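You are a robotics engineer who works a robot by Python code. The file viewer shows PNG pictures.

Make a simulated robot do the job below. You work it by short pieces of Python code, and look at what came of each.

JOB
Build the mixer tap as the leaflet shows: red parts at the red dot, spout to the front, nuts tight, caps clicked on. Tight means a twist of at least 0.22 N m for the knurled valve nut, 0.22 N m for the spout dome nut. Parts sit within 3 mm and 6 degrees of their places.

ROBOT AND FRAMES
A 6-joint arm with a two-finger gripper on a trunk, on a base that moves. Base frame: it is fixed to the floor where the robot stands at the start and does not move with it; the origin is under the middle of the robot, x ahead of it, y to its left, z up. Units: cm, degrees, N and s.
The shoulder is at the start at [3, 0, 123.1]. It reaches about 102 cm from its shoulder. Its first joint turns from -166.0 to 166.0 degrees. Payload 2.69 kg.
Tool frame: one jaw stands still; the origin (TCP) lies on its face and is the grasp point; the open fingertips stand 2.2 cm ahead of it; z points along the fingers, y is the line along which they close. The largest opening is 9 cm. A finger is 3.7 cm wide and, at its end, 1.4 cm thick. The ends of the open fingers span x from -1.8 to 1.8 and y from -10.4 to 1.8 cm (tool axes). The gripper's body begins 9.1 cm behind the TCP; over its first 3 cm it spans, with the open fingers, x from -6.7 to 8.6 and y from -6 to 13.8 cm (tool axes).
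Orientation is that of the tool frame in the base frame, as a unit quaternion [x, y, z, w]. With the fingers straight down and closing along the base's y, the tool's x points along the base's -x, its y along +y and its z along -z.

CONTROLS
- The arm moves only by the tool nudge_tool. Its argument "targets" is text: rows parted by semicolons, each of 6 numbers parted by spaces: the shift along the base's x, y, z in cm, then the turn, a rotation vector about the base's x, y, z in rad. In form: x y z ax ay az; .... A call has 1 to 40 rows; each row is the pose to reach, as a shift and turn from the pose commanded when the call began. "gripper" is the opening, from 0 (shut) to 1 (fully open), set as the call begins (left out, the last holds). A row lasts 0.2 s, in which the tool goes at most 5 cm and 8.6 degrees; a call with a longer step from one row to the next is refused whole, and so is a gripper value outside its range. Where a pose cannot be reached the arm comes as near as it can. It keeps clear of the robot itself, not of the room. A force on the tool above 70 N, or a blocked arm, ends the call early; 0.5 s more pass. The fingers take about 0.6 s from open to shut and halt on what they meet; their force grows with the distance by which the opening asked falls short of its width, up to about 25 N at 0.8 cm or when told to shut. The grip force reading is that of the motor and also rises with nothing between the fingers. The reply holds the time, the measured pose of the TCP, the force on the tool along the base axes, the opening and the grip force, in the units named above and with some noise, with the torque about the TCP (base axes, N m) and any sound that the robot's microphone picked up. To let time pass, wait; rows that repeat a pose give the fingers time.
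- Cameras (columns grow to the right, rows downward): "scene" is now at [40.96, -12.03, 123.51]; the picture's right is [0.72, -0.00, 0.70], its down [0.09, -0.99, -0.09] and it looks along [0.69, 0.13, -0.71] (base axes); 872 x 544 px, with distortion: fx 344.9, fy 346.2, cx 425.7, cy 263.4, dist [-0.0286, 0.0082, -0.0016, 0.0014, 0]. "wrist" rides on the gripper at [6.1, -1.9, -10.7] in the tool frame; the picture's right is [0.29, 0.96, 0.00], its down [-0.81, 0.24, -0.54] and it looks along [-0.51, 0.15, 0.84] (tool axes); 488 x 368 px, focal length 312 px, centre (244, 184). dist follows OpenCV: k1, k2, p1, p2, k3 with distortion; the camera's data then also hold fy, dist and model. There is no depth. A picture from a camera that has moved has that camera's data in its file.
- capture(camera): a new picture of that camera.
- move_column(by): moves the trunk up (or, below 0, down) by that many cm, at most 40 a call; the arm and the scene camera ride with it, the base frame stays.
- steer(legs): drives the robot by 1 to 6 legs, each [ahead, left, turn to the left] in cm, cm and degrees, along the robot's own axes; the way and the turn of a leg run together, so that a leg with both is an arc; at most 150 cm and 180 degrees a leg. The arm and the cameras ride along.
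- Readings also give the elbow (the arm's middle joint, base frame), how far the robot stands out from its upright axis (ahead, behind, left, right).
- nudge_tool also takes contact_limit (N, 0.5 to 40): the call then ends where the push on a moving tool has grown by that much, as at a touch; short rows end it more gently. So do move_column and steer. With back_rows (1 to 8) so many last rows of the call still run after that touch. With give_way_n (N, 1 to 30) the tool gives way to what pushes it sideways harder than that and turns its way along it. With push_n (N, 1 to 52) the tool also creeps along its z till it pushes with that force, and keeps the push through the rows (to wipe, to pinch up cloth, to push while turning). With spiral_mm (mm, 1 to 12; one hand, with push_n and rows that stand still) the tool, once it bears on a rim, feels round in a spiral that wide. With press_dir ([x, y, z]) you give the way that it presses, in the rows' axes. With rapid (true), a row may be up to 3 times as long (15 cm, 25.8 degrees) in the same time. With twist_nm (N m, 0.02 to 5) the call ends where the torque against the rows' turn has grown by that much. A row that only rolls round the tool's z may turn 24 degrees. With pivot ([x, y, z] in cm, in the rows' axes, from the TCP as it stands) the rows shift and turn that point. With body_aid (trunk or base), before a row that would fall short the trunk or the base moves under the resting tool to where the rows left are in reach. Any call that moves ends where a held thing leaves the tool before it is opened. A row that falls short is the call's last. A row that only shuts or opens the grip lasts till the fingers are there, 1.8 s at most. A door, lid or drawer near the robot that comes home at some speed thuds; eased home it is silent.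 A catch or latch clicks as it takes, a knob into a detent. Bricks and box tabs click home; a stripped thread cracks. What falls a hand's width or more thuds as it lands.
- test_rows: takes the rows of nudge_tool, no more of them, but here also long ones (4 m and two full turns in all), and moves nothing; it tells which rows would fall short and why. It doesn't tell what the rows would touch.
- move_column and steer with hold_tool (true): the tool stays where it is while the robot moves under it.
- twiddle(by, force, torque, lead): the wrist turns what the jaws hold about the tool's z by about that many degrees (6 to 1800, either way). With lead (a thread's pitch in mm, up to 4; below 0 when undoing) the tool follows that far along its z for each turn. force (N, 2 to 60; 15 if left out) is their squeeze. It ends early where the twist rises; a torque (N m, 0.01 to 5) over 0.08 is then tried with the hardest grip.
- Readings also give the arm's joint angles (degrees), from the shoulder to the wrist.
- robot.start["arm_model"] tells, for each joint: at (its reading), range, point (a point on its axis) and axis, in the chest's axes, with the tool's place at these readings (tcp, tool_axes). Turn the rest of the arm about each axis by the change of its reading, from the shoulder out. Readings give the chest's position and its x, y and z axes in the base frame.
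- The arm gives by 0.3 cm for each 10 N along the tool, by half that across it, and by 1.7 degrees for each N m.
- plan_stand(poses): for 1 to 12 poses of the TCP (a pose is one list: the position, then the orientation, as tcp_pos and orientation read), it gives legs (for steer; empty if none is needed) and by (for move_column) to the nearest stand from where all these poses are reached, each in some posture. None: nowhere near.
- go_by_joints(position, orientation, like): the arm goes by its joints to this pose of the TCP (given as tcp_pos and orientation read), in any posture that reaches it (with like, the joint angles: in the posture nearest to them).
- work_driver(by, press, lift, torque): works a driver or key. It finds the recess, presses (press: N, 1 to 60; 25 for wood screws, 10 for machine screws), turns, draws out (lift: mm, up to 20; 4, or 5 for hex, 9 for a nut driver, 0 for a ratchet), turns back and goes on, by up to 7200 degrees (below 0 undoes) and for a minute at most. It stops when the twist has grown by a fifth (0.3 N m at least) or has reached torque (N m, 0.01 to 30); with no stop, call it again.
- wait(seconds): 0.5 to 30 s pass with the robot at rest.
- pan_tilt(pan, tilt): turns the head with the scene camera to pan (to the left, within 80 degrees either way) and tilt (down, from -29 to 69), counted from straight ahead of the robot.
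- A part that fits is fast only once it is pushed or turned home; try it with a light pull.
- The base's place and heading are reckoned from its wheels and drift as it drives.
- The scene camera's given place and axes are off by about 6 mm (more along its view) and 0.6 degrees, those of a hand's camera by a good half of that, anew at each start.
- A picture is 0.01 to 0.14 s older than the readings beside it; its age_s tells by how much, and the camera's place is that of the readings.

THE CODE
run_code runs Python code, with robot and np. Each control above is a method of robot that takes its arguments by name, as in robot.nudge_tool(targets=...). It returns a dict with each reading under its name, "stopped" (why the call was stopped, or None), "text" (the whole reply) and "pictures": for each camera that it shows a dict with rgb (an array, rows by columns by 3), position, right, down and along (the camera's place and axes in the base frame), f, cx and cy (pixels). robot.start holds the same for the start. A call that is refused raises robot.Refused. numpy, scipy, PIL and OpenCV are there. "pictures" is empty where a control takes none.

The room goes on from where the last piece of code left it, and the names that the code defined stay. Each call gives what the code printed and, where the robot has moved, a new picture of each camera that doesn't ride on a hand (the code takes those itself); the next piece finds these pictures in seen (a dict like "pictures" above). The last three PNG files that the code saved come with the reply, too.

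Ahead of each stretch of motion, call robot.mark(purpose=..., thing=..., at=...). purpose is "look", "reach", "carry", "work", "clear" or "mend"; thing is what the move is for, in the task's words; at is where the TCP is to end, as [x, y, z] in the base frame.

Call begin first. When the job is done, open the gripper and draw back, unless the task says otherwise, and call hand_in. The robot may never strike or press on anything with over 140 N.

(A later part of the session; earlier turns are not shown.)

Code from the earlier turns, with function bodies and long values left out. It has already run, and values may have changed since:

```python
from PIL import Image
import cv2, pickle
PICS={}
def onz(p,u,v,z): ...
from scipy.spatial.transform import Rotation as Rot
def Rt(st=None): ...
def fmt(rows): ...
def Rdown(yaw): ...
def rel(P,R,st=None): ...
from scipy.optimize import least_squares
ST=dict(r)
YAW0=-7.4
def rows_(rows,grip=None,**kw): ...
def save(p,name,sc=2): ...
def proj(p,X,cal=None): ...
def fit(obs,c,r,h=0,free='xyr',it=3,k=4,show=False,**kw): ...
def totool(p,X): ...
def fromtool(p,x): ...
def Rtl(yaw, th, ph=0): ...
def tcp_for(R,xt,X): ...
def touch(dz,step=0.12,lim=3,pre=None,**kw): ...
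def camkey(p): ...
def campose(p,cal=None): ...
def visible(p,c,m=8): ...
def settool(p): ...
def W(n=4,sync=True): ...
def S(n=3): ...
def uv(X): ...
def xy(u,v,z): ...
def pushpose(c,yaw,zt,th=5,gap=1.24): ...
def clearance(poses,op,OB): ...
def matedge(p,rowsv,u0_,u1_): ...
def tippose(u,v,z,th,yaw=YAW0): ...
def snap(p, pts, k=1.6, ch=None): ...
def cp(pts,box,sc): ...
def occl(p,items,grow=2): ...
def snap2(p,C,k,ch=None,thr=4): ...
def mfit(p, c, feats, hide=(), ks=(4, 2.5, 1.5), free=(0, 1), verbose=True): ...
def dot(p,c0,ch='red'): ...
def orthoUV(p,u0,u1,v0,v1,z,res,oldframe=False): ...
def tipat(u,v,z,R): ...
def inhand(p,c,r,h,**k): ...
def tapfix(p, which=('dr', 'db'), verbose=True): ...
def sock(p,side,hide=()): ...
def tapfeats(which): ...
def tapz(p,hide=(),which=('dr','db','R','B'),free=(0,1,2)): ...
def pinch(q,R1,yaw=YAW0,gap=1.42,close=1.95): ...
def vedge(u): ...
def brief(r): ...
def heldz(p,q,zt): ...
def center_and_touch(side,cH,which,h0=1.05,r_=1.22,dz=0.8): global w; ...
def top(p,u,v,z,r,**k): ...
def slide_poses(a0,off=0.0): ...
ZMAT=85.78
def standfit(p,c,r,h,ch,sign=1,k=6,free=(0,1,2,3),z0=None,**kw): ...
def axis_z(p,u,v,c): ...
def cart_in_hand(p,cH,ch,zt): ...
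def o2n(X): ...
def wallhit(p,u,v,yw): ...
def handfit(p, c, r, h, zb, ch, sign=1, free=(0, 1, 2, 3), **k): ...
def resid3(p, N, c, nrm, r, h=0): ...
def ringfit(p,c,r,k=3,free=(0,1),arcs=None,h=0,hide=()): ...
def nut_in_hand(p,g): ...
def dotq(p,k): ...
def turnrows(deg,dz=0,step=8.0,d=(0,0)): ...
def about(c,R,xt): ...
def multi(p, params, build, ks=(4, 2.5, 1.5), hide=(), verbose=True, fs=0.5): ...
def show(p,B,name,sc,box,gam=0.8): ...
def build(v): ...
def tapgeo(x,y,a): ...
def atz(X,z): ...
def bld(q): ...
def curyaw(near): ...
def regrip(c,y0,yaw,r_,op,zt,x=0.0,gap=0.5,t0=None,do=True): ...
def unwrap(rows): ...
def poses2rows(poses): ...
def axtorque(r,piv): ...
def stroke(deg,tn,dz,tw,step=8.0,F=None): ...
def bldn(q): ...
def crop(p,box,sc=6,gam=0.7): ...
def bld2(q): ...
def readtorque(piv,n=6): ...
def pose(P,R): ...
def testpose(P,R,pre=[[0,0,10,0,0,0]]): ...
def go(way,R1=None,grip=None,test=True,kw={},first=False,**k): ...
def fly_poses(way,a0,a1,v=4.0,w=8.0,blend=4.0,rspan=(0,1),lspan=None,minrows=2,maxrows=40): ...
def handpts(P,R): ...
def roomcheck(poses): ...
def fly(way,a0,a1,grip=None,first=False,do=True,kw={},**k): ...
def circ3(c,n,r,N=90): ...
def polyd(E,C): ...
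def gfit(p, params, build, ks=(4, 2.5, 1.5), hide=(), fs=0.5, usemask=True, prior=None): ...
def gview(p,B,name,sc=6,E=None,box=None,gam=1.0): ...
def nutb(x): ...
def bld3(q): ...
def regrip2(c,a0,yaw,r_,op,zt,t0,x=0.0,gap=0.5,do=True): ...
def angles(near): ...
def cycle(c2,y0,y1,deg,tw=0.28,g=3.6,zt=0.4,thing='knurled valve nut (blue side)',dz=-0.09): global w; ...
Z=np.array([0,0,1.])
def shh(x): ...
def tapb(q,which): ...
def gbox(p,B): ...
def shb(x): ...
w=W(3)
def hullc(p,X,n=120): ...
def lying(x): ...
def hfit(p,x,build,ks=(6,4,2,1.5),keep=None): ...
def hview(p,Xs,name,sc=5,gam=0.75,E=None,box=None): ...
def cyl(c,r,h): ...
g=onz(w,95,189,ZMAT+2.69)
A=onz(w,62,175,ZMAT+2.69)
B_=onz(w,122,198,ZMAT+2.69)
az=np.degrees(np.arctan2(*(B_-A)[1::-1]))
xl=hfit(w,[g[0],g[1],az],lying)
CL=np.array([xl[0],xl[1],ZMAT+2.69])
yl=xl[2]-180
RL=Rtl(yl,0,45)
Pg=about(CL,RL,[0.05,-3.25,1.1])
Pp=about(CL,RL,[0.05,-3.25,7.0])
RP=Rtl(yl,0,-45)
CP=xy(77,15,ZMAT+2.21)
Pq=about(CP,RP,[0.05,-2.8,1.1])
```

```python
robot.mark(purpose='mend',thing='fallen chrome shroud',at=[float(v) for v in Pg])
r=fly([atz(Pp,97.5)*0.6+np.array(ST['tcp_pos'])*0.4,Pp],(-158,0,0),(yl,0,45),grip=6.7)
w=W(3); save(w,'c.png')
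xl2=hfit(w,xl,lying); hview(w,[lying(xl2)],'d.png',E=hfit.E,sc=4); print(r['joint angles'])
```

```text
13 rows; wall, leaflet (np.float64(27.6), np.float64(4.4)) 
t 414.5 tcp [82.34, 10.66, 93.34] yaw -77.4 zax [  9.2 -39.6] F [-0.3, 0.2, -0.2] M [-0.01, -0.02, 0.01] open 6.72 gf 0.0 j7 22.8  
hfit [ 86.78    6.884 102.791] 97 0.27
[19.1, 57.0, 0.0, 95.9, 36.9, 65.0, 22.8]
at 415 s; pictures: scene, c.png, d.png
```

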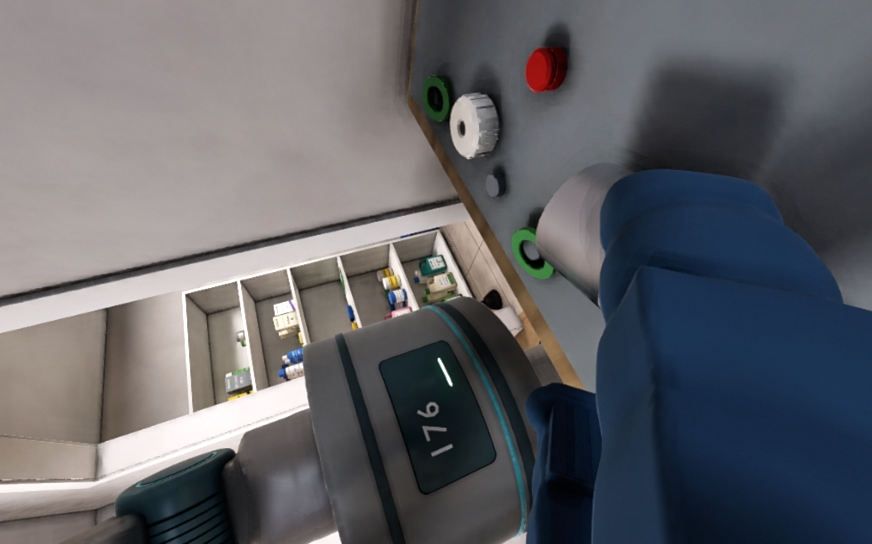

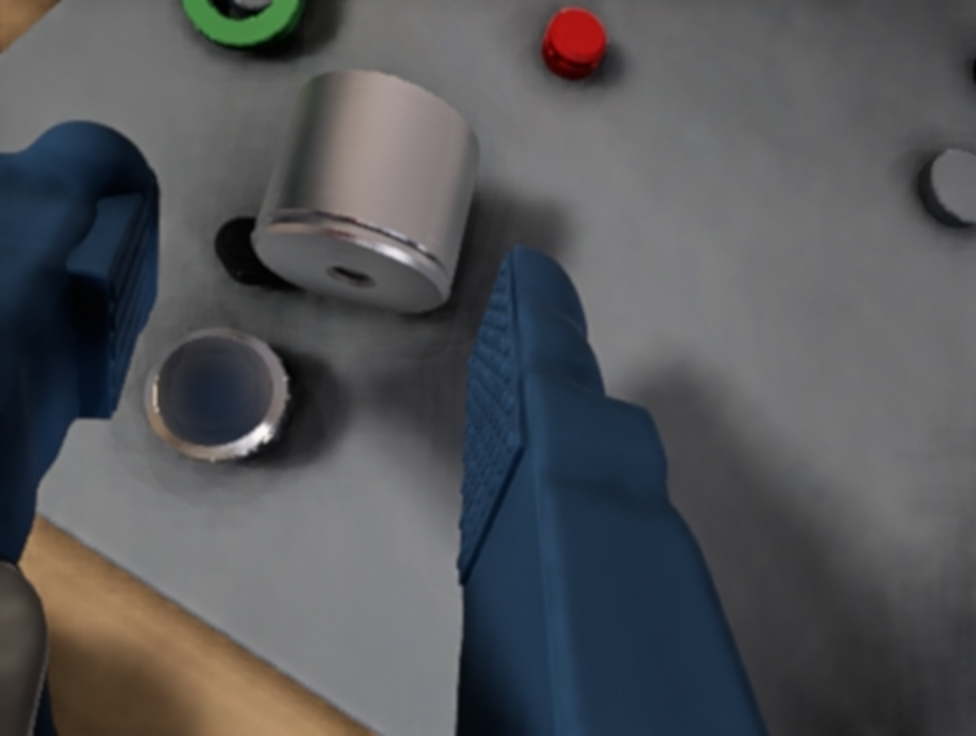

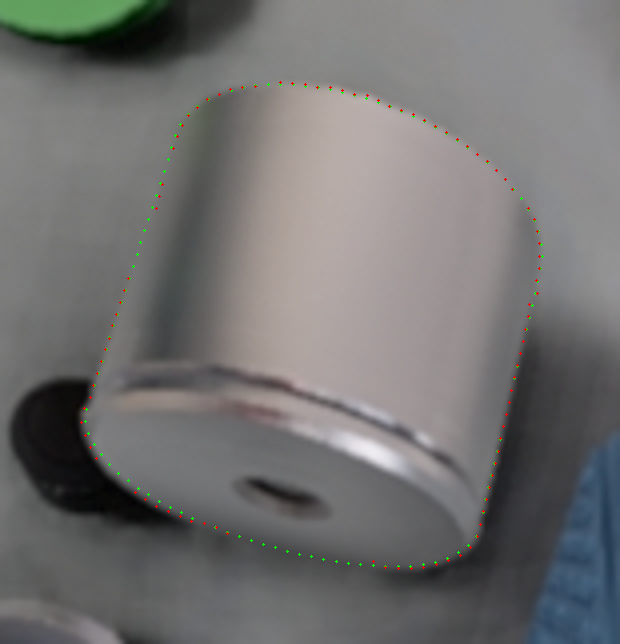

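```python
kn=onz(w,(65+0.5)/4+int(hullc(w,lying(xl2))[:,0].min()-20)-0.5,(432+0.5)/4+int(hullc(w,lying(xl2))[:,1].min()-20)-0.5,ZMAT+1.4); print(uv(kn))
CL=np.array([xl2[0],xl2[1],ZMAT+2.69]); yl=xl2[2]-180; RL=Rtl(yl,0,45); Pg=about(CL,RL,[0.05,-3.2,1.1])
K=RL.inv().apply(circ3(kn,Z,0.8,12)-Pg); print(K.round(2))
print('dome',uv(onz(w,218/2,393/2,ZMAT+2.0)))
```

```text
[87.713 20.752 87.18 ]
[[-2.19 -5.75  0.68]
 [-1.9  -5.77  0.98]
 [-1.65 -5.99  1.22]
 [-1.51 -6.36  1.36]
 [-1.52 -6.77  1.35]
 [-1.68 -7.12  1.19]
 [-1.94 -7.31  0.93]
 [-2.23 -7.3   0.64]
 [-2.48 -7.08  0.39]
 [-2.62 -6.71  0.26]
 [-2.61 -6.3   0.27]
 [-2.45 -5.95  0.42]]
dome [85.455 24.64  87.78 ]
at 415 s; pictures: none, as the robot has not moved
```

```python
tL=np.array([-0.38,-3.2,1.25])
way=[about(CL,RL,[tL[0],-3.2,2.2]),about(CL,RL,[tL[0],-2.95,tL[2]])]
r=go(way,RL,v=0.5,blend=0.5,kw=dict(contact_limit=2.5))
if not r['stopped']:
    r=rows_([list(Rt().apply([0,-0.15,0]))]*2,grip=4.75)
w=W(3); save(w,'c.png')
xl3=hfit(w,xl2,lying); print(totool(w,[xl3[0],xl3[1],ZMAT+2.69]))
```

```text
t 417.7 tcp [83.92, 6.67, 89.74] yaw -76.8 zax [  8.9 -39.4] F [0.4, -0.3, 0.5] M [0.01, 0.01, 0.0] open 6.72 gf 0.1 j7 18.6  
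t 418.6 tcp [83.9, 6.79, 89.76] yaw -76.9 zax [  8.8 -39.5] F [-0.3, 0.0, 0.6] M [0.02, -0.01, -0.01] open 5.35 gf 19.4 j7 18.4  
hfit [ 86.657   6.755 102.41 ] 80 0.32
[-0.447 -2.772  1.294]
at 419 s; pictures: scene, c.png
```

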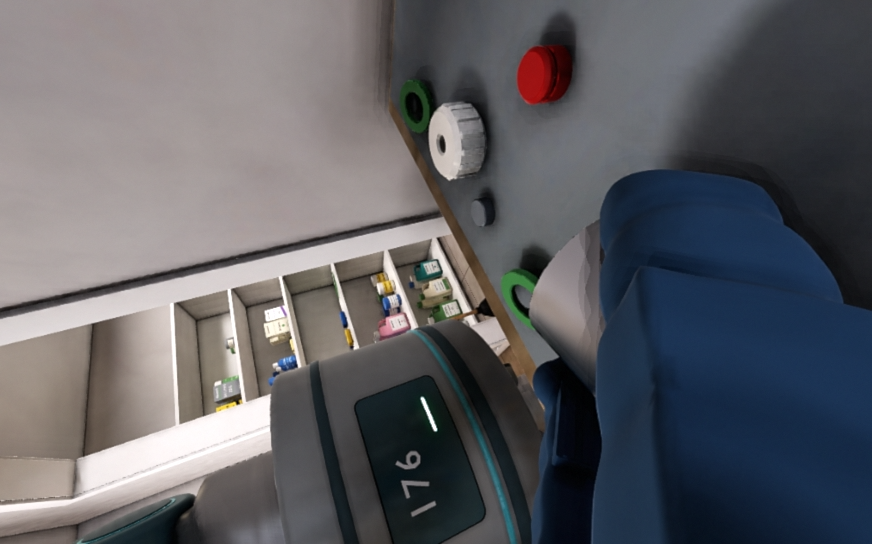

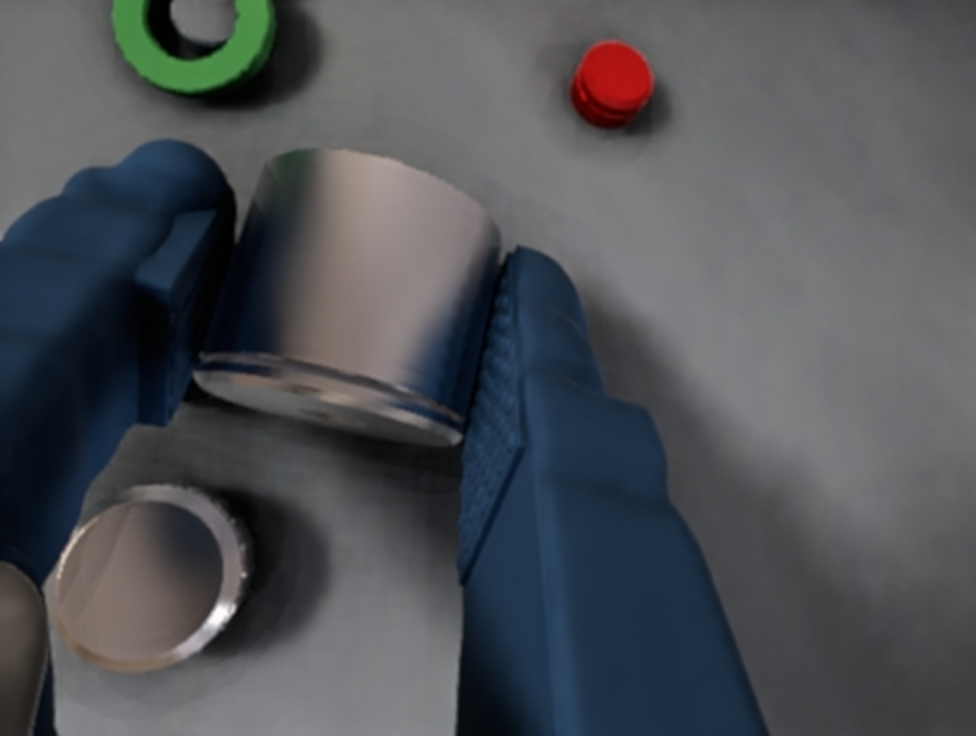

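```python
tL=np.array([-0.44,-2.77,1.28]); C0=fromtool(w,tL); CP=xy(77,17,ZMAT+2.21)
poses=[]; N=24
for i in range(1,N+1):
    f=i/N; sm=lambda x:(lambda t:t*t*(3-2*t))(np.clip(x,0,1))
    c=C0+(CP-C0)*sm((f-0.12)/0.7); c[2]=C0[2]+1.9*sm(f/0.22)+(CP[2]+0.45-C0[2]-1.9)*sm((f-0.7)/0.3)
    R=Rtl(yl,0,45-90*sm((f-0.15)/0.75)); poses.append((about(c,R,tL),R))
rows=poses2rows(poses); print(robot.test_rows(targets=fmt(rows))['text'],roomcheck(poses))
print(max(np.degrees((poses[i+1][1]*poses[i][1].inv()).magnitude()) for i in range(N-1)))
robot.mark(purpose='mend',thing='fallen chrome shroud',at=[float(v) for v in poses[-1][0]-[0,0,0.45]])
r=rows_(rows); print(r['stands out'])
w=W(3); save(w,'c.png')
```

```text
every row is in reach (np.float64(12.1), np.float64(7.9))
7.491358024691353
t 423.7 tcp [76.19, 5.05, 89.08] yaw -76.8 zax [-8.6 39.4] F [0.3, -0.6, -1.2] M [-0.05, 0.03, 0.03] open 5.35 gf 19.7 j7 157.3  
[64.1, 27.0, 27.0, 27.0]
at 424 s; pictures: scene, c.png
```

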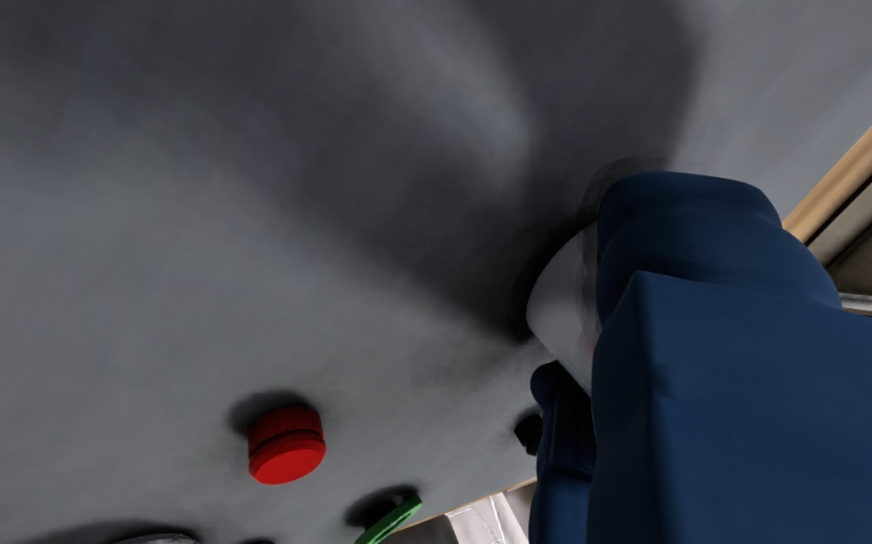

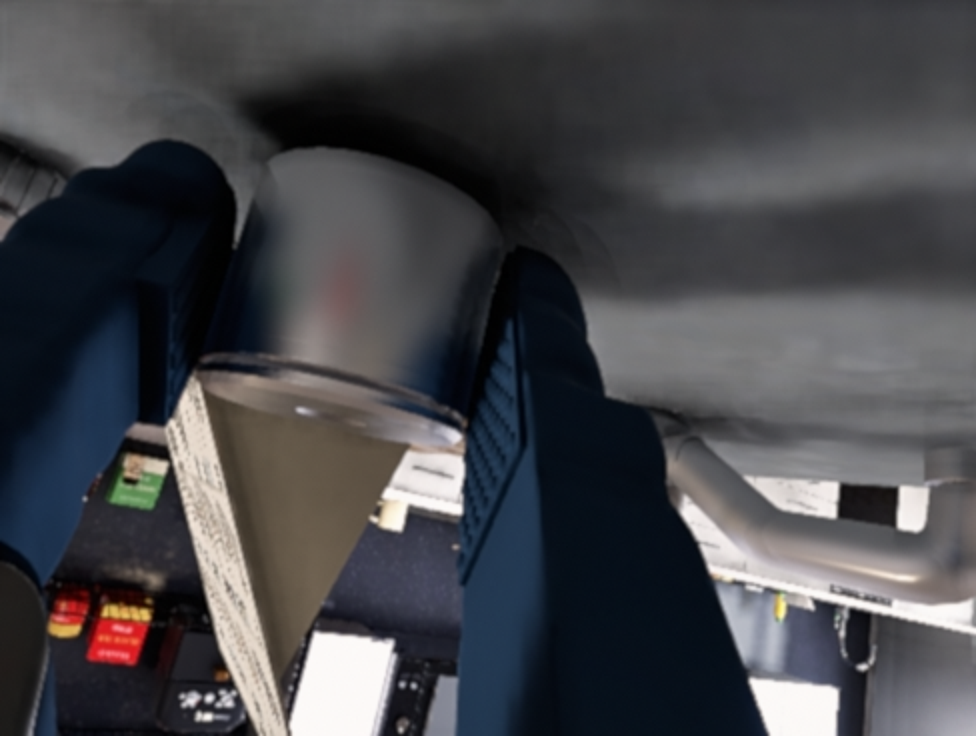

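```python
r=touch(0.8,0.1,2.5)
w=W(3); Cc=fromtool(w,tL); print(Cc-[0,0,ZMAT+2.21])
SA=atz(Cc,90.22); t0=totool(w,SA); poses=[(np.array(ST['tcp_pos']),Rt())]; N=8
for i in range(1,N+1):
    f=i/N; R=Rtl(yl,0,-45*(1-f)); 
    t=np.array([t0[0]*(1-f),-3.15 if i<N else -3.0,t0[2]+(-1.2-t0[2])*f]); P=about(SA,R,t); P[2]=max(P[2],ST['tcp_pos'][2]+0.25*min(i,2)); poses.append((P,R))
poses.append((about(SA,R,[0,-2.9,-1.2]),R))
print([round(p[0][2],2) for p in poses])
rows=poses2rows(poses); rows[0]=[0]*6
r=rows_(rows,grip=6.5)
w=W(3); save(w,'c.png'); xh=gfit(w,[0,-2.9,-1.2,0,0],shh,ks=(6,4,2,1.5))
```

```text
t 425.3 tcp [76.17, 4.94, 88.62] yaw -76.9 zax [-8.7 39.4] F [-0.4, 0.4, 1.7] M [0.03, 0.07, 0.03] open 5.35 gf 19.7 j7 157.8 STOP stopped in row 6: the force on the tool changed by as much as was aske 
[78.54   6.82   0.066]
[np.float64(88.64), np.float64(88.89), np.float64(89.14), np.float64(89.14), np.float64(89.17), np.float64(89.2), np.float64(89.18), np.float64(89.14), np.float64(89.14), np.float64(89.02)]
t 428.5 tcp [75.82, 6.35, 88.94] yaw -77.3 zax [0.1 0.3] F [-0.4, 0.9, 0.0] M [-0.01, -0.02, 0.01] open 6.51 gf 0.1 j7 72.8  
gfit [ 0.199 -2.814 -1.221  0.011 -0.017] [65, 16] med 0.27
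at 429 s; pictures: scene, c.png
```

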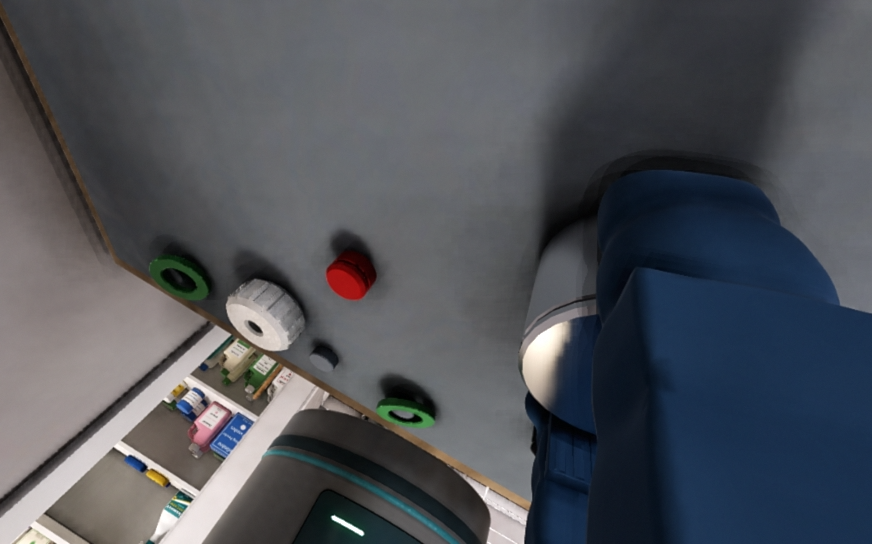

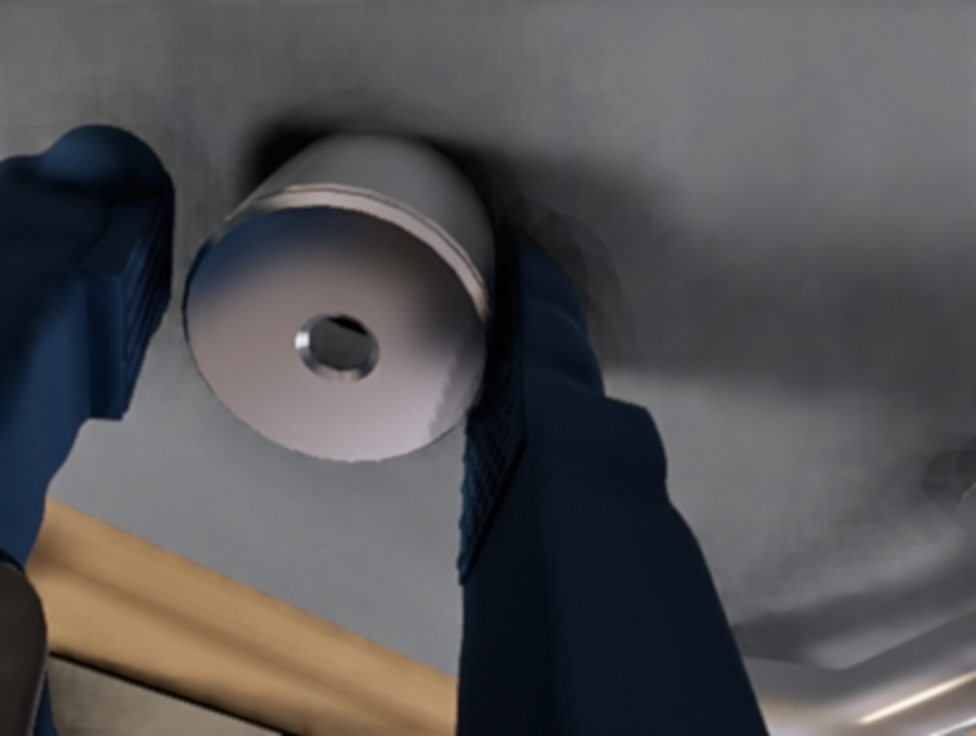

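```python
r=rows_([list(Rt().apply([0.15,0,0]))]*2,grip=4.75)
w=W(3); xh=gfit(w,[0.05,-2.8,-1.22,0,0],shh,ks=(5,3,1.5))
print('width',4.75+r['grasp_force']/31)
assert r['grasp_force']<22 and abs(xh[0])<0.4
cS=xh[:3].copy(); T=tapgeo(92.1,32.55,87.15); R1=Rdown(-153)
P1=about(atz(T['B'],99.0),R1,cS); P0=np.array(ST['tcp_pos'])
robot.mark(purpose='carry',thing='chrome shroud (blue side)',at=[float(v) for v in about(atz(T['B'],91.0),R1,cS)])
r=fly([atz(P0,92.5),xy(84,27,98.8),xy(86,42,99),atz(P1,98.8),P1],(yl,0,0),(-153,0,0),blend=4,rspan=(0.05,0.6),v=2.2)
w=W(3); save(w,'c.png'); xh=gfit(w,xh,shh,ks=(3,1.5))
```

```text
t 429.0 tcp [75.94, 6.17, 89.11] yaw -77.3 zax [-0.4  0.3] F [-0.2, 0.2, -0.2] M [-0.03, -0.04, -0.01] open 5.52 gf 18.7 j7 72.6  
gfit [ 0.121 -2.759 -1.134  0.011 -0.005] [51, 15] med 0.2
width 5.353225806451613
27 rows; wall, leaflet (np.float64(20.1), np.float64(5.5)) 
t 435.6 tcp [91.29, 42.86, 97.81] yaw -152.8 zax [-0.  -0.4] F [0.6, -0.2, -0.9] M [-0.01, 0.0, 0.02] open 5.52 gf 25.3 j7 105.1  
gfit [ 0.199 -2.752 -1.287 -0.013  0.   ] [64, 19] med 0.17
at 436 s; pictures: scene, c.png
```

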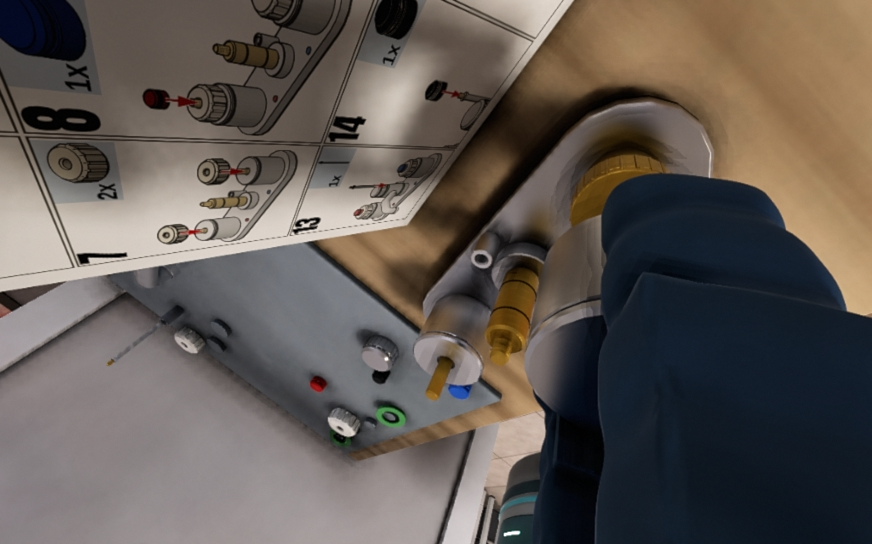

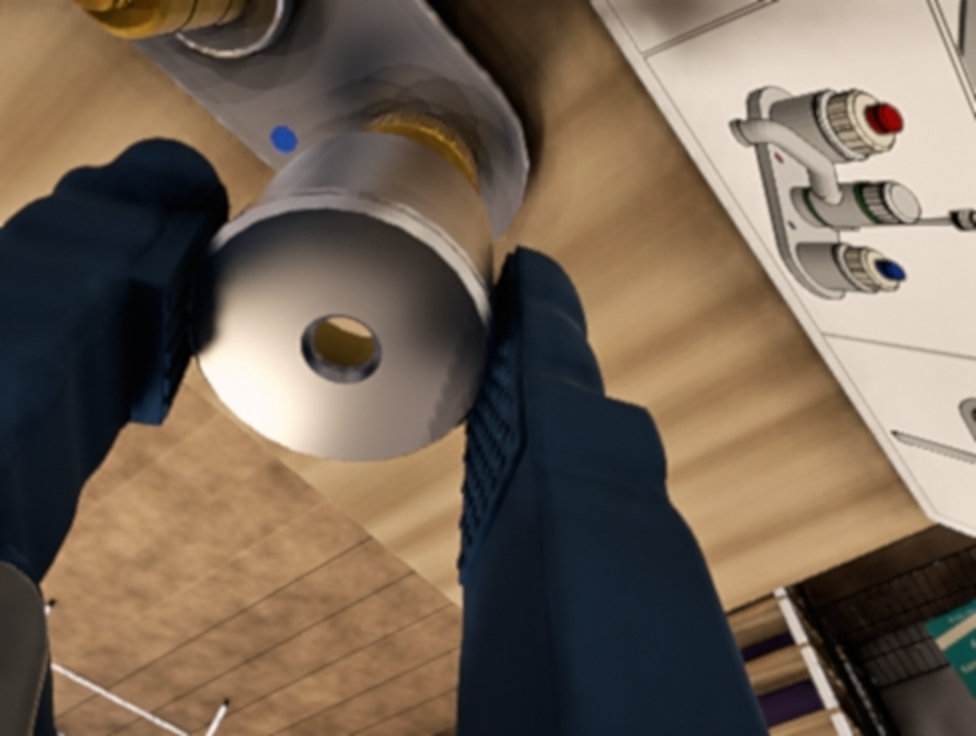

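```python
hd=[tuple(fromtool(w,xh[:3]))+(2.73,4.42)]
def tb(q):
    B=tapb(q,['db','nBb','col']); B[2]=B[2][:3]+(None,); return B
qq=gfit(w,[92.1,32.55,87.15,0],tb,ks=(5,3,2,1.5),hide=hd,prior=lambda q:[(q[2]-87.15)*3,q[3]*10]); gview(w,tb(qq),'c.png',sc=4,E=gfit.E,gam=0.8)
T=tapgeo(*qq[:3]); print(T['B'],fromtool(w,xh[:3]))
d=T['B']-fromtool(w,xh[:3]); dz=94.66+qq[3]-fromtool(w,xh[:3])[2]
assert np.hypot(*d[:2])<0.5
rows=[[d[0],d[1],dz*f] for f in (0.12,0.25,0.38,0.5,0.62,0.74,0.85,0.93,0.97,1.0)]
r=rows_(rows,contact_limit=2.5)
w=W(3); xh=gfit(w,xh,shh,ks=(3,1.5)); ch=fromtool(w,xh[:3]); hd=[tuple(ch)+(2.73,4.42)]; print(ch)
Bv=[(ch,Z,0.68,None),(atz(ch,93.92),Z,0.35,None)]; gview(w,Bv,'d.png',sc=10,gam=0.6)
```

```text
gfit [92.152 32.624 87.293 -0.307] [90, 26, 28] med 0.16
[92.505 40.291 89.007] [92.405 40.229 99.034]
t 438.1 tcp [91.57, 42.84, 93.12] yaw -152.8 zax [ 0.1 -0.3] F [0.2, 0.2, -1.0] M [0.03, 0.01, 0.01] open 5.52 gf 25.1 j7 104.9  
gfit [ 0.198 -2.752 -1.285 -0.012  0.   ] [62, 18] med 0.14
[92.495 40.368 94.352]
at 438 s; pictures: scene, c.png, d.png
```

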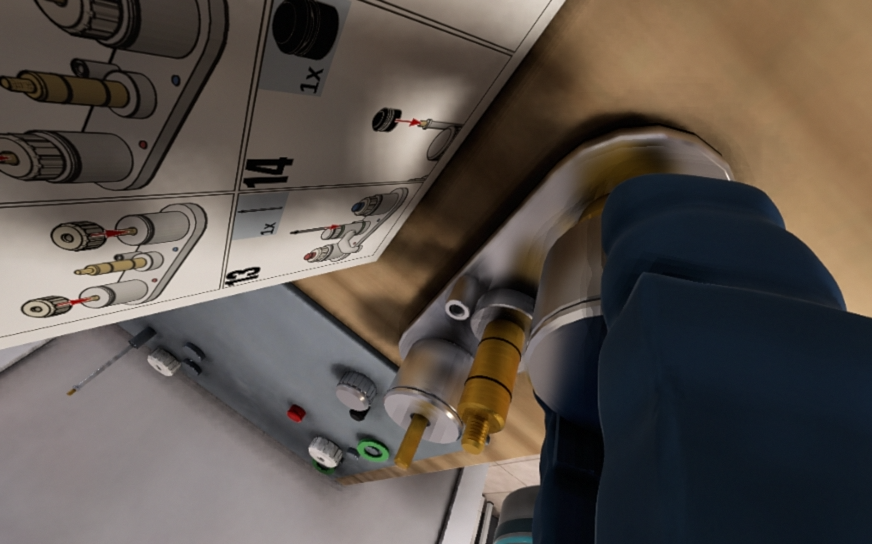

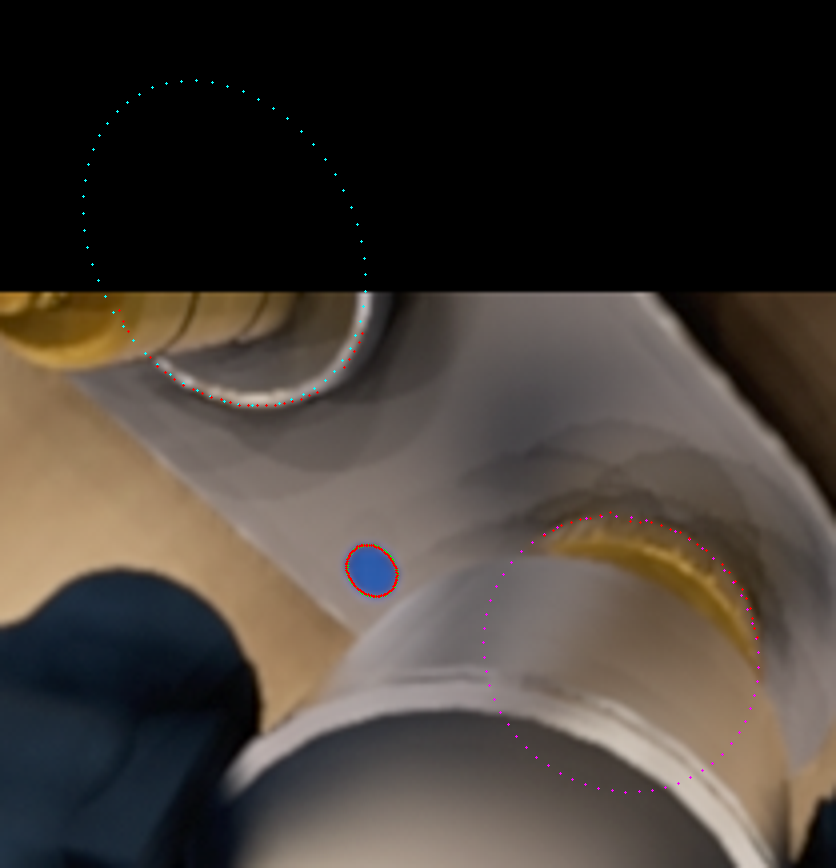

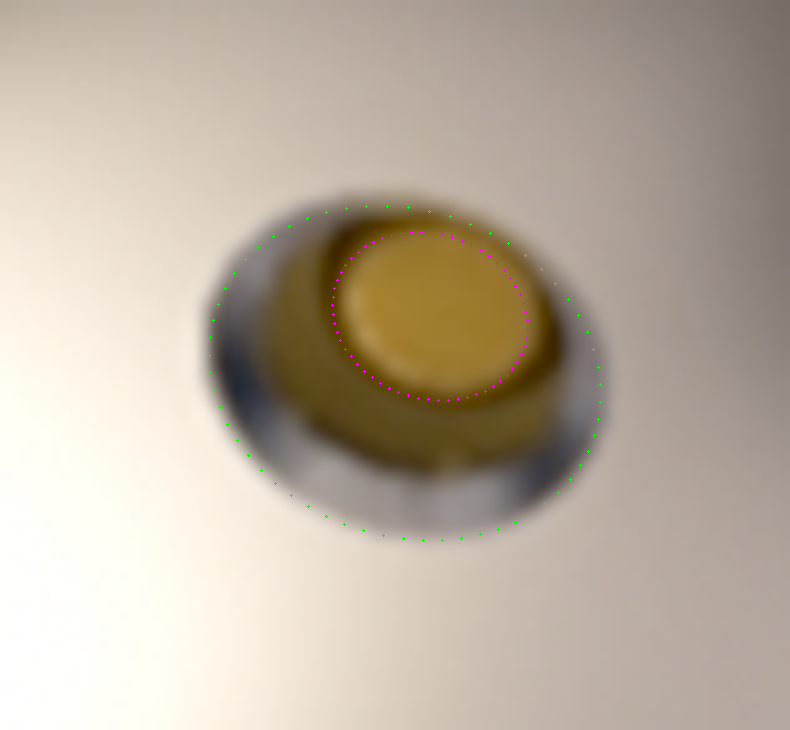

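```python
d=Rt().apply([0.0,0.035,0]); d[2]=0
rows=[list(d+[0,0,-z]) for z in (0.05,0.15,0.27,0.4,0.55,0.8,1.2,1.6,2.0,2.4,2.8,3.05,3.2,3.3,3.4,3.5,3.6,3.7,3.8,3.9)]
r=rows_(rows,contact_limit=3.5)
w=W(3); save(w,'c.png'); xh=gfit(w,xh,shh,ks=(3,1.5)); print(fromtool(w,xh[:3]))
```

```text
t 442.3 tcp [91.44, 42.75, 89.68] yaw -152.8 zax [-0.  -0.4] F [0.1, 0.0, -0.8] M [0.04, 0.01, 0.0] open 5.52 gf 24.9 j7 104.9 STOP stopped in row 18: the force on the tool changed by as much as was ask 
gfit [ 0.188 -2.761 -1.261 -0.007  0.005] [57, 20] med 0.13
[92.412 40.354 91.043]
at 442 s; pictures: scene, c.png
```

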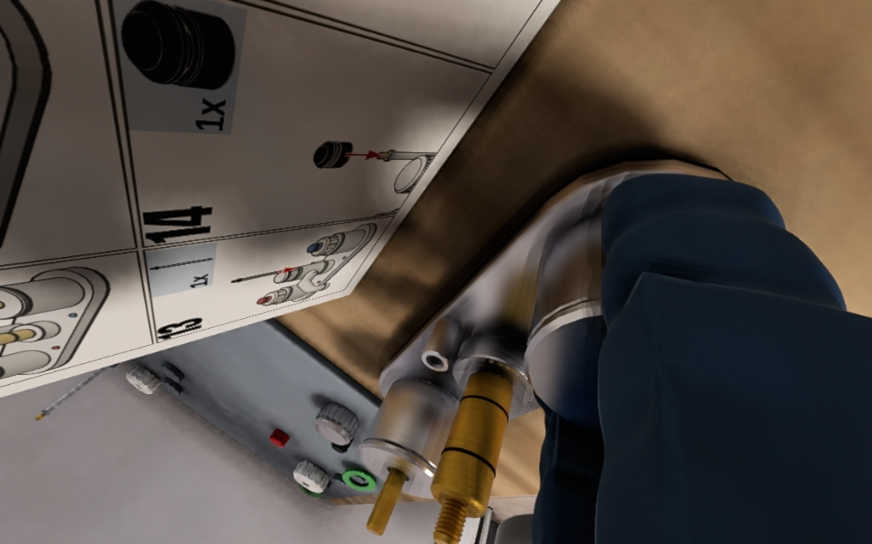

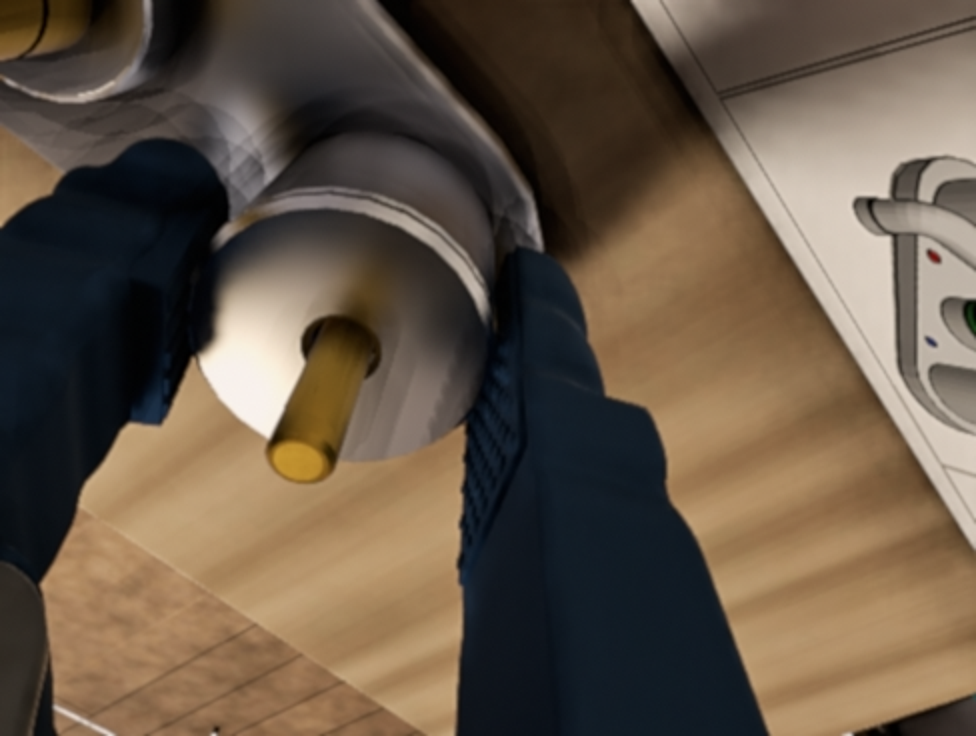

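```python
P0=np.array(ST['tcp_pos']); ya=Rt().apply([0,1,0]); HB=xy(90.35,3.0,87.9); R1=Rdown(-7); P1=about(HB,R1,[0,-2.65,5.0])
robot.mark(purpose='reach',thing='white handle (first)',at=[float(v) for v in about(HB,R1,[0,-2.2,0.3])])
way=[P0+ya*0.25+[0,0,0.8],atz(P0+ya*0.25,98.5),xy(88,30,98.5),atz(P1,96),P1]
r=fly(way,(-153,0,0),(-7,0,0),grip=6.1,first=True,blend=3,rspan=(0.1,0.9))
w=W(3); save(w,'c.png')
```

```text
30 rows; wall, leaflet (np.float64(3.5), np.float64(1.7)) 
t 449.6 tcp [89.87, -11.39, 92.82] yaw -7.1 zax [0.1 0.1] F [-0.1, -0.5, 0.1] M [-0.01, 0.0, -0.01] open 6.12 gf 0.0 j7 25.4
at 450 s; pictures: scene, c.png
```

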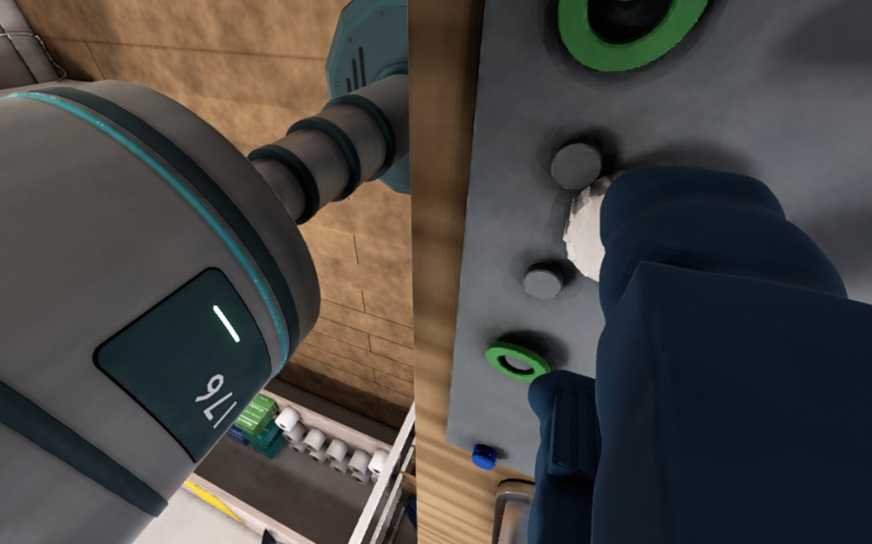

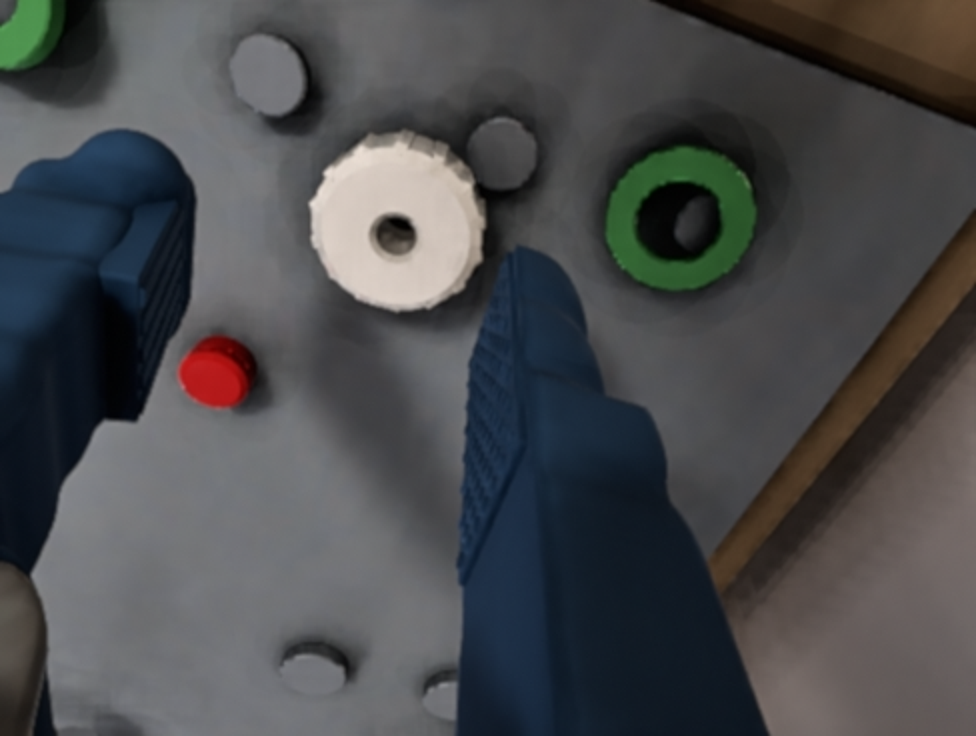

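```python
g=onz(w,394/2,234/2,87.9); print(uv(g))
def hb(x):
    c=np.array([x[0],x[1],87.9]); return [(c,Z,x[2],[(150,50),(-150,50)]),(c,Z,x[3],None)]
xb=gfit(w,[g[0],g[1],2.1,0.6],hb); gview(w,hb(xb),'c.png',sc=8,E=gfit.E)
HB=np.array([xb[0],xb[1],87.9]); print(uv(HB),totool(w,HB))
for px in [(502,153),(267,74)]:
    pd=fit(w,onz(w,px[0]/2,px[1]/2,ZMAT+1.0),0.9,0,'xyr',ch='gray',sign=1) if False else onz(w,px[0]/2,px[1]/2,ZMAT+1.0)
    print('pad',uv(pd),totool(w,pd), np.linalg.norm(onz(w,px[0]/2+17.5,px[1]/2,ZMAT+1.0)-pd))
print('wall foot',uv(onz(w,960/2,262/2,85.18)),uv(onz(w,728/2,585/2,85.18)))
PICS['hB']=w
```

```text
[90.583  2.976 87.9  ]
gfit [90.194 -8.752  2.191  0.535] [38, 79] med 0.22
[90.57   2.937 87.9  ] [ 0.033 -2.534  5.002]
pad [93.133  0.807 86.78 ] [ 2.579 -0.384  6.122] 0.9152024407864169
pad [93.222  6.897 86.78 ] [ 2.711 -6.473  6.134] 0.8597138671952639
wall foot [ 93.867 -14.121  85.18 ] [ 77.916 -14.728  85.18 ]
at 450 s; pictures: c.png
```

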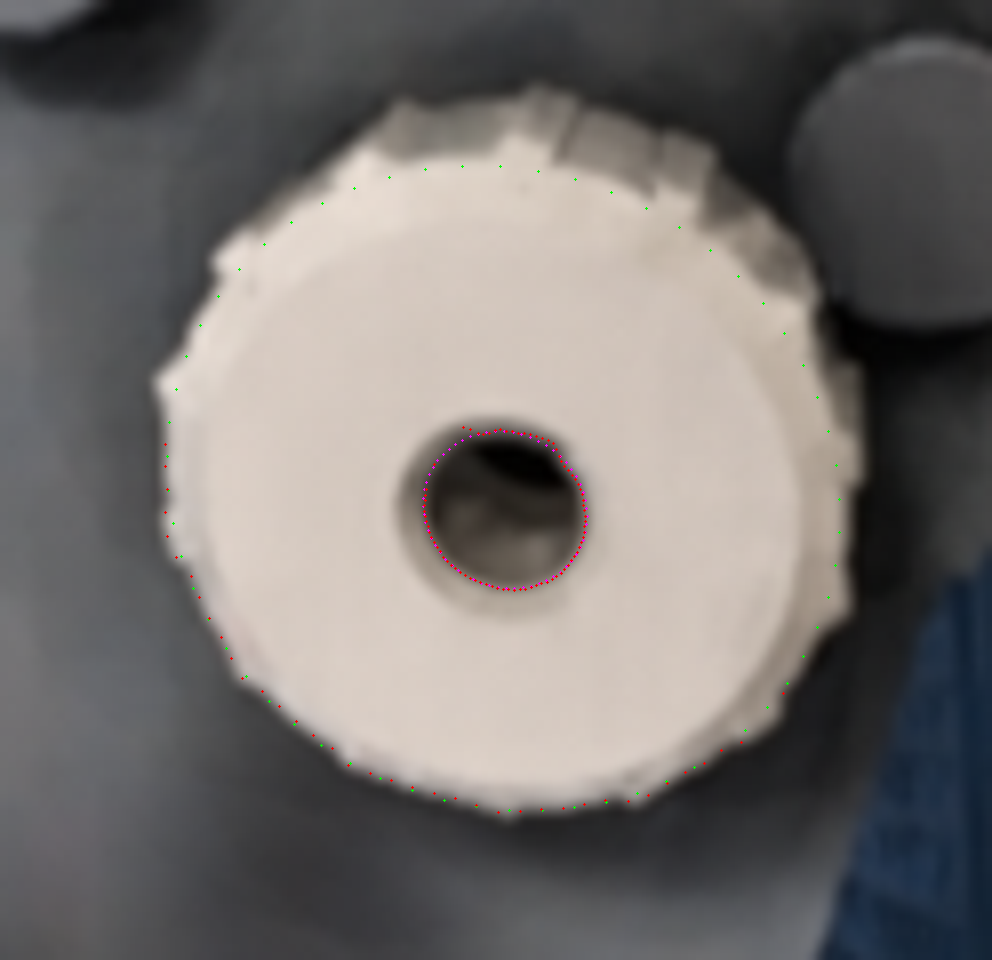

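```python
HB=np.array([xb[0],xb[1],88.05])
r=go([about(HB,R1,[0.4,-2.65,0.9]),about(HB,R1,[0.4,-2.42,0.2])],R1,v=1.0,blend=0.5,grip=5.4,kw=dict(contact_limit=3))
if not r['stopped']:
    r=rows_([list(Rt().apply([0,-0.12,0]))]*3,grip=3.8)
w=W(3); save(w,'c.png')
def hh(x):
    Rm=Rot.from_quat(w['quat']); n=Rm.apply([x[3],x[4],-1]); n/=np.linalg.norm(n); c=fromtool(w,x[:3])
    return [(c,n,0.68,None),(c,n,1.95,(0,80)),(c-0.25*n,n,2.22,(180,60)),(c-2.2*n,n,2.22,(0,50))]
gview(w,hh([0.4,-2.28,0.2,0,0]),'d.png',sc=6)
```

```text
t 452.1 tcp [89.45, -11.3, 88.15] yaw -7.0 zax [-0.4 -0.1] F [-0.1, 0.5, -0.5] M [0.01, -0.02, 0.02] open 5.38 gf 0.1 j7 23.7  
t 453.2 tcp [89.4, -11.03, 88.13] yaw -7.0 zax [-0.4 -0.1] F [-0.1, 0.2, -0.4] M [-0.03, 0.01, 0.02] open 4.36 gf 14.9 j7 23.6  {'mean force': [0.14, -0.07, 0.04]}
at 453 s; pictures: scene, c.png, d.png
```

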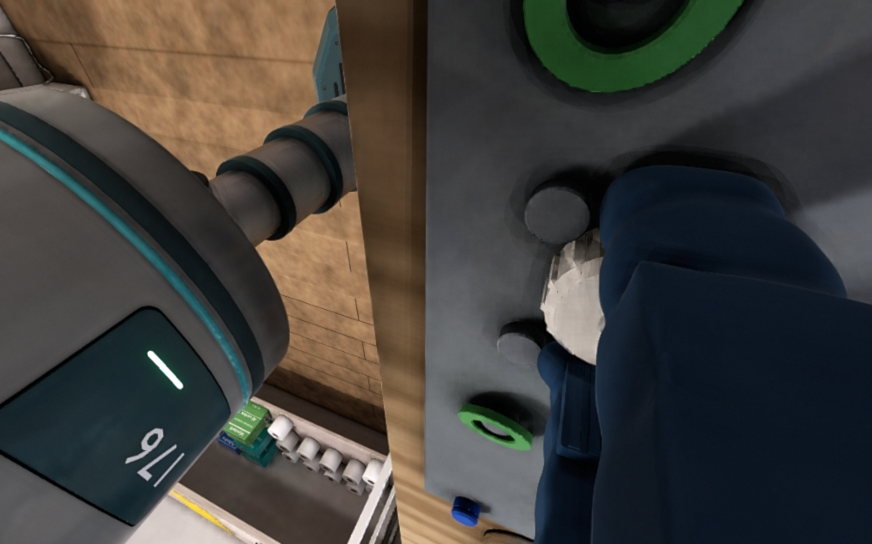

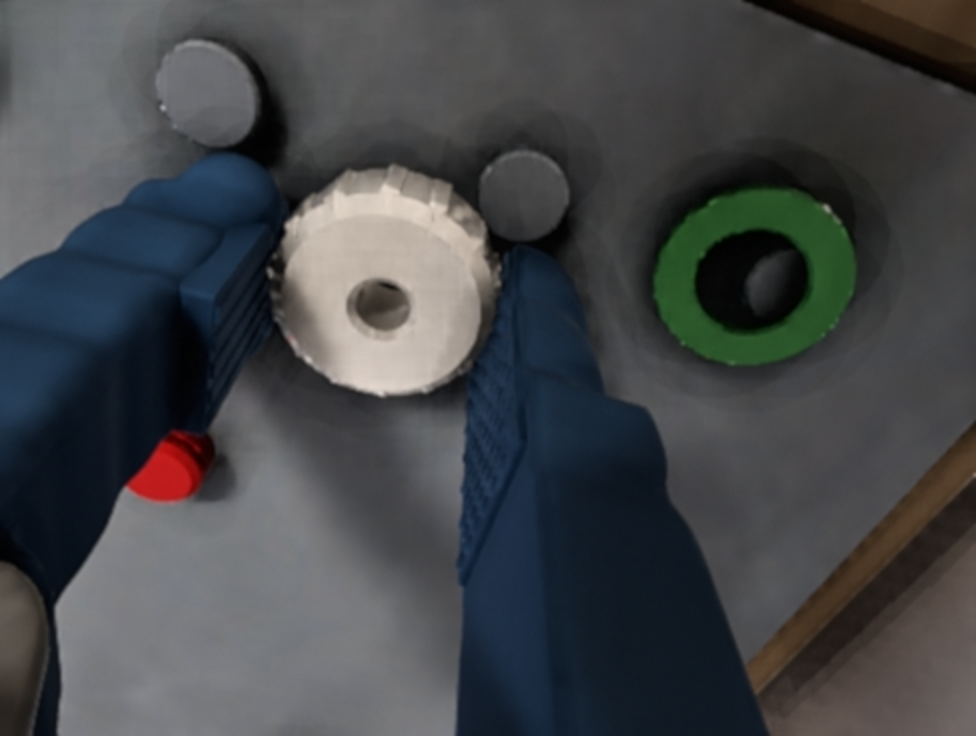

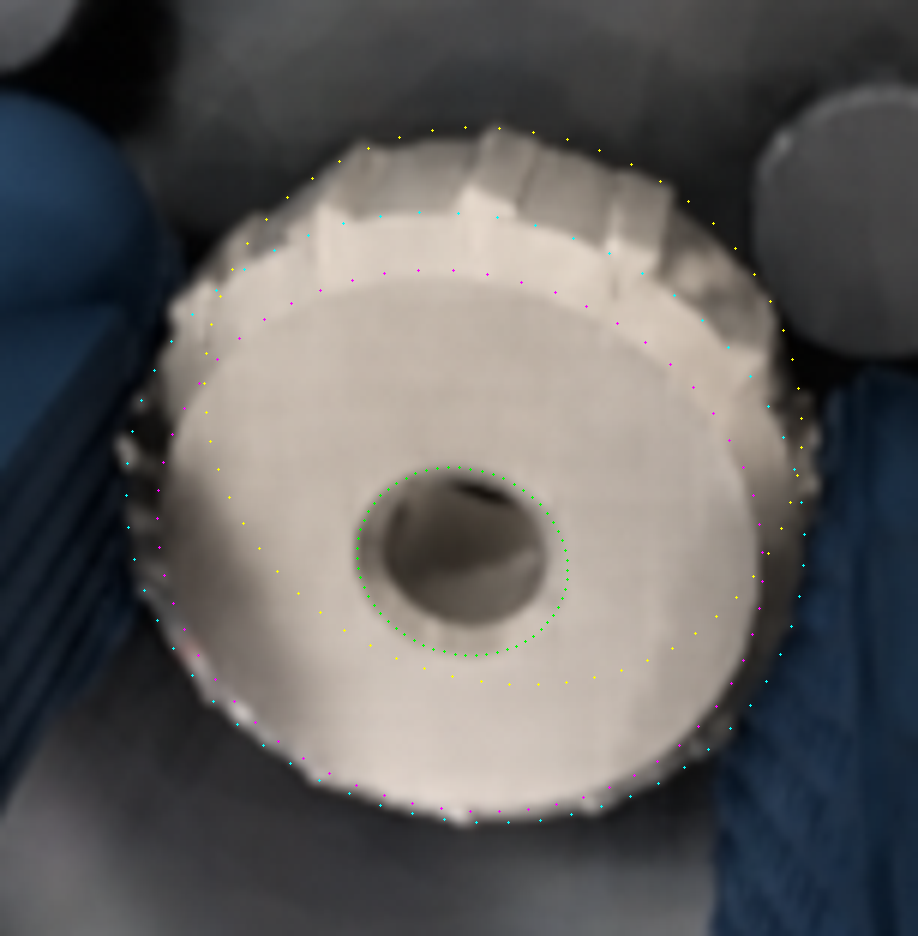

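```python
def hh(x):
    Rm=Rot.from_quat(w['quat']); n=Rm.apply([x[3],x[4],-1]); n/=np.linalg.norm(n); c=fromtool(w,x[:3])
    return [(c,n,0.68,None),(c,n,1.92,(0,95)),(c-0.25*n,n,2.2,(180,55)),(c-2.2*n,n,2.2,(0,40))]
xh=gfit(w,[0.4,-2.28,0.2,0,0],hh,ks=(2,1.5),prior=lambda x:[x[3]*300,x[4]*300]); cH=xh[:3].copy()
T=tapgeo(92.12,32.58,87.2); R1=Rdown(85); P0=np.array(ST['tcp_pos'])
P1=about(atz(T['R'],96.9)-R1.apply([3.6,0,0]),R1,cH)
robot.mark(purpose='carry',thing='white handle (red side)',at=[float(v) for v in about(atz(T['R'],93.2),R1,cH)])
r=fly([atz(P0,92),atz(P1-R1.apply([8,0,0]),P1[2]),P1],(-7,0,0),(85,0,0),blend=4,rspan=(0.1,0.9),v=2.5)
w=W(3); save(w,'c.png'); xh=gfit(w,xh,hh,ks=(3,1.5),prior=lambda x:[x[3]*100,x[4]*100])
```

```text
gfit [ 0.379 -2.289  0.205 -0.     0.   ] [71, 44, 27, 20] med 0.23
18 rows; wall, leaflet (np.float64(3.7), np.float64(13.1)) 
t 458.0 tcp [93.93, 20.59, 97.14] yaw 85.2 zax [0.3 0.2] F [-0.4, -0.8, -1.5] M [-0.02, 0.03, 0.03] open 4.36 gf 15.0 j7 -112.7  
gfit [ 0.376 -2.285  0.213 -0.     0.   ] [84, 48, 18, 19] med 0.17
at 458 s; pictures: scene, c.png
```

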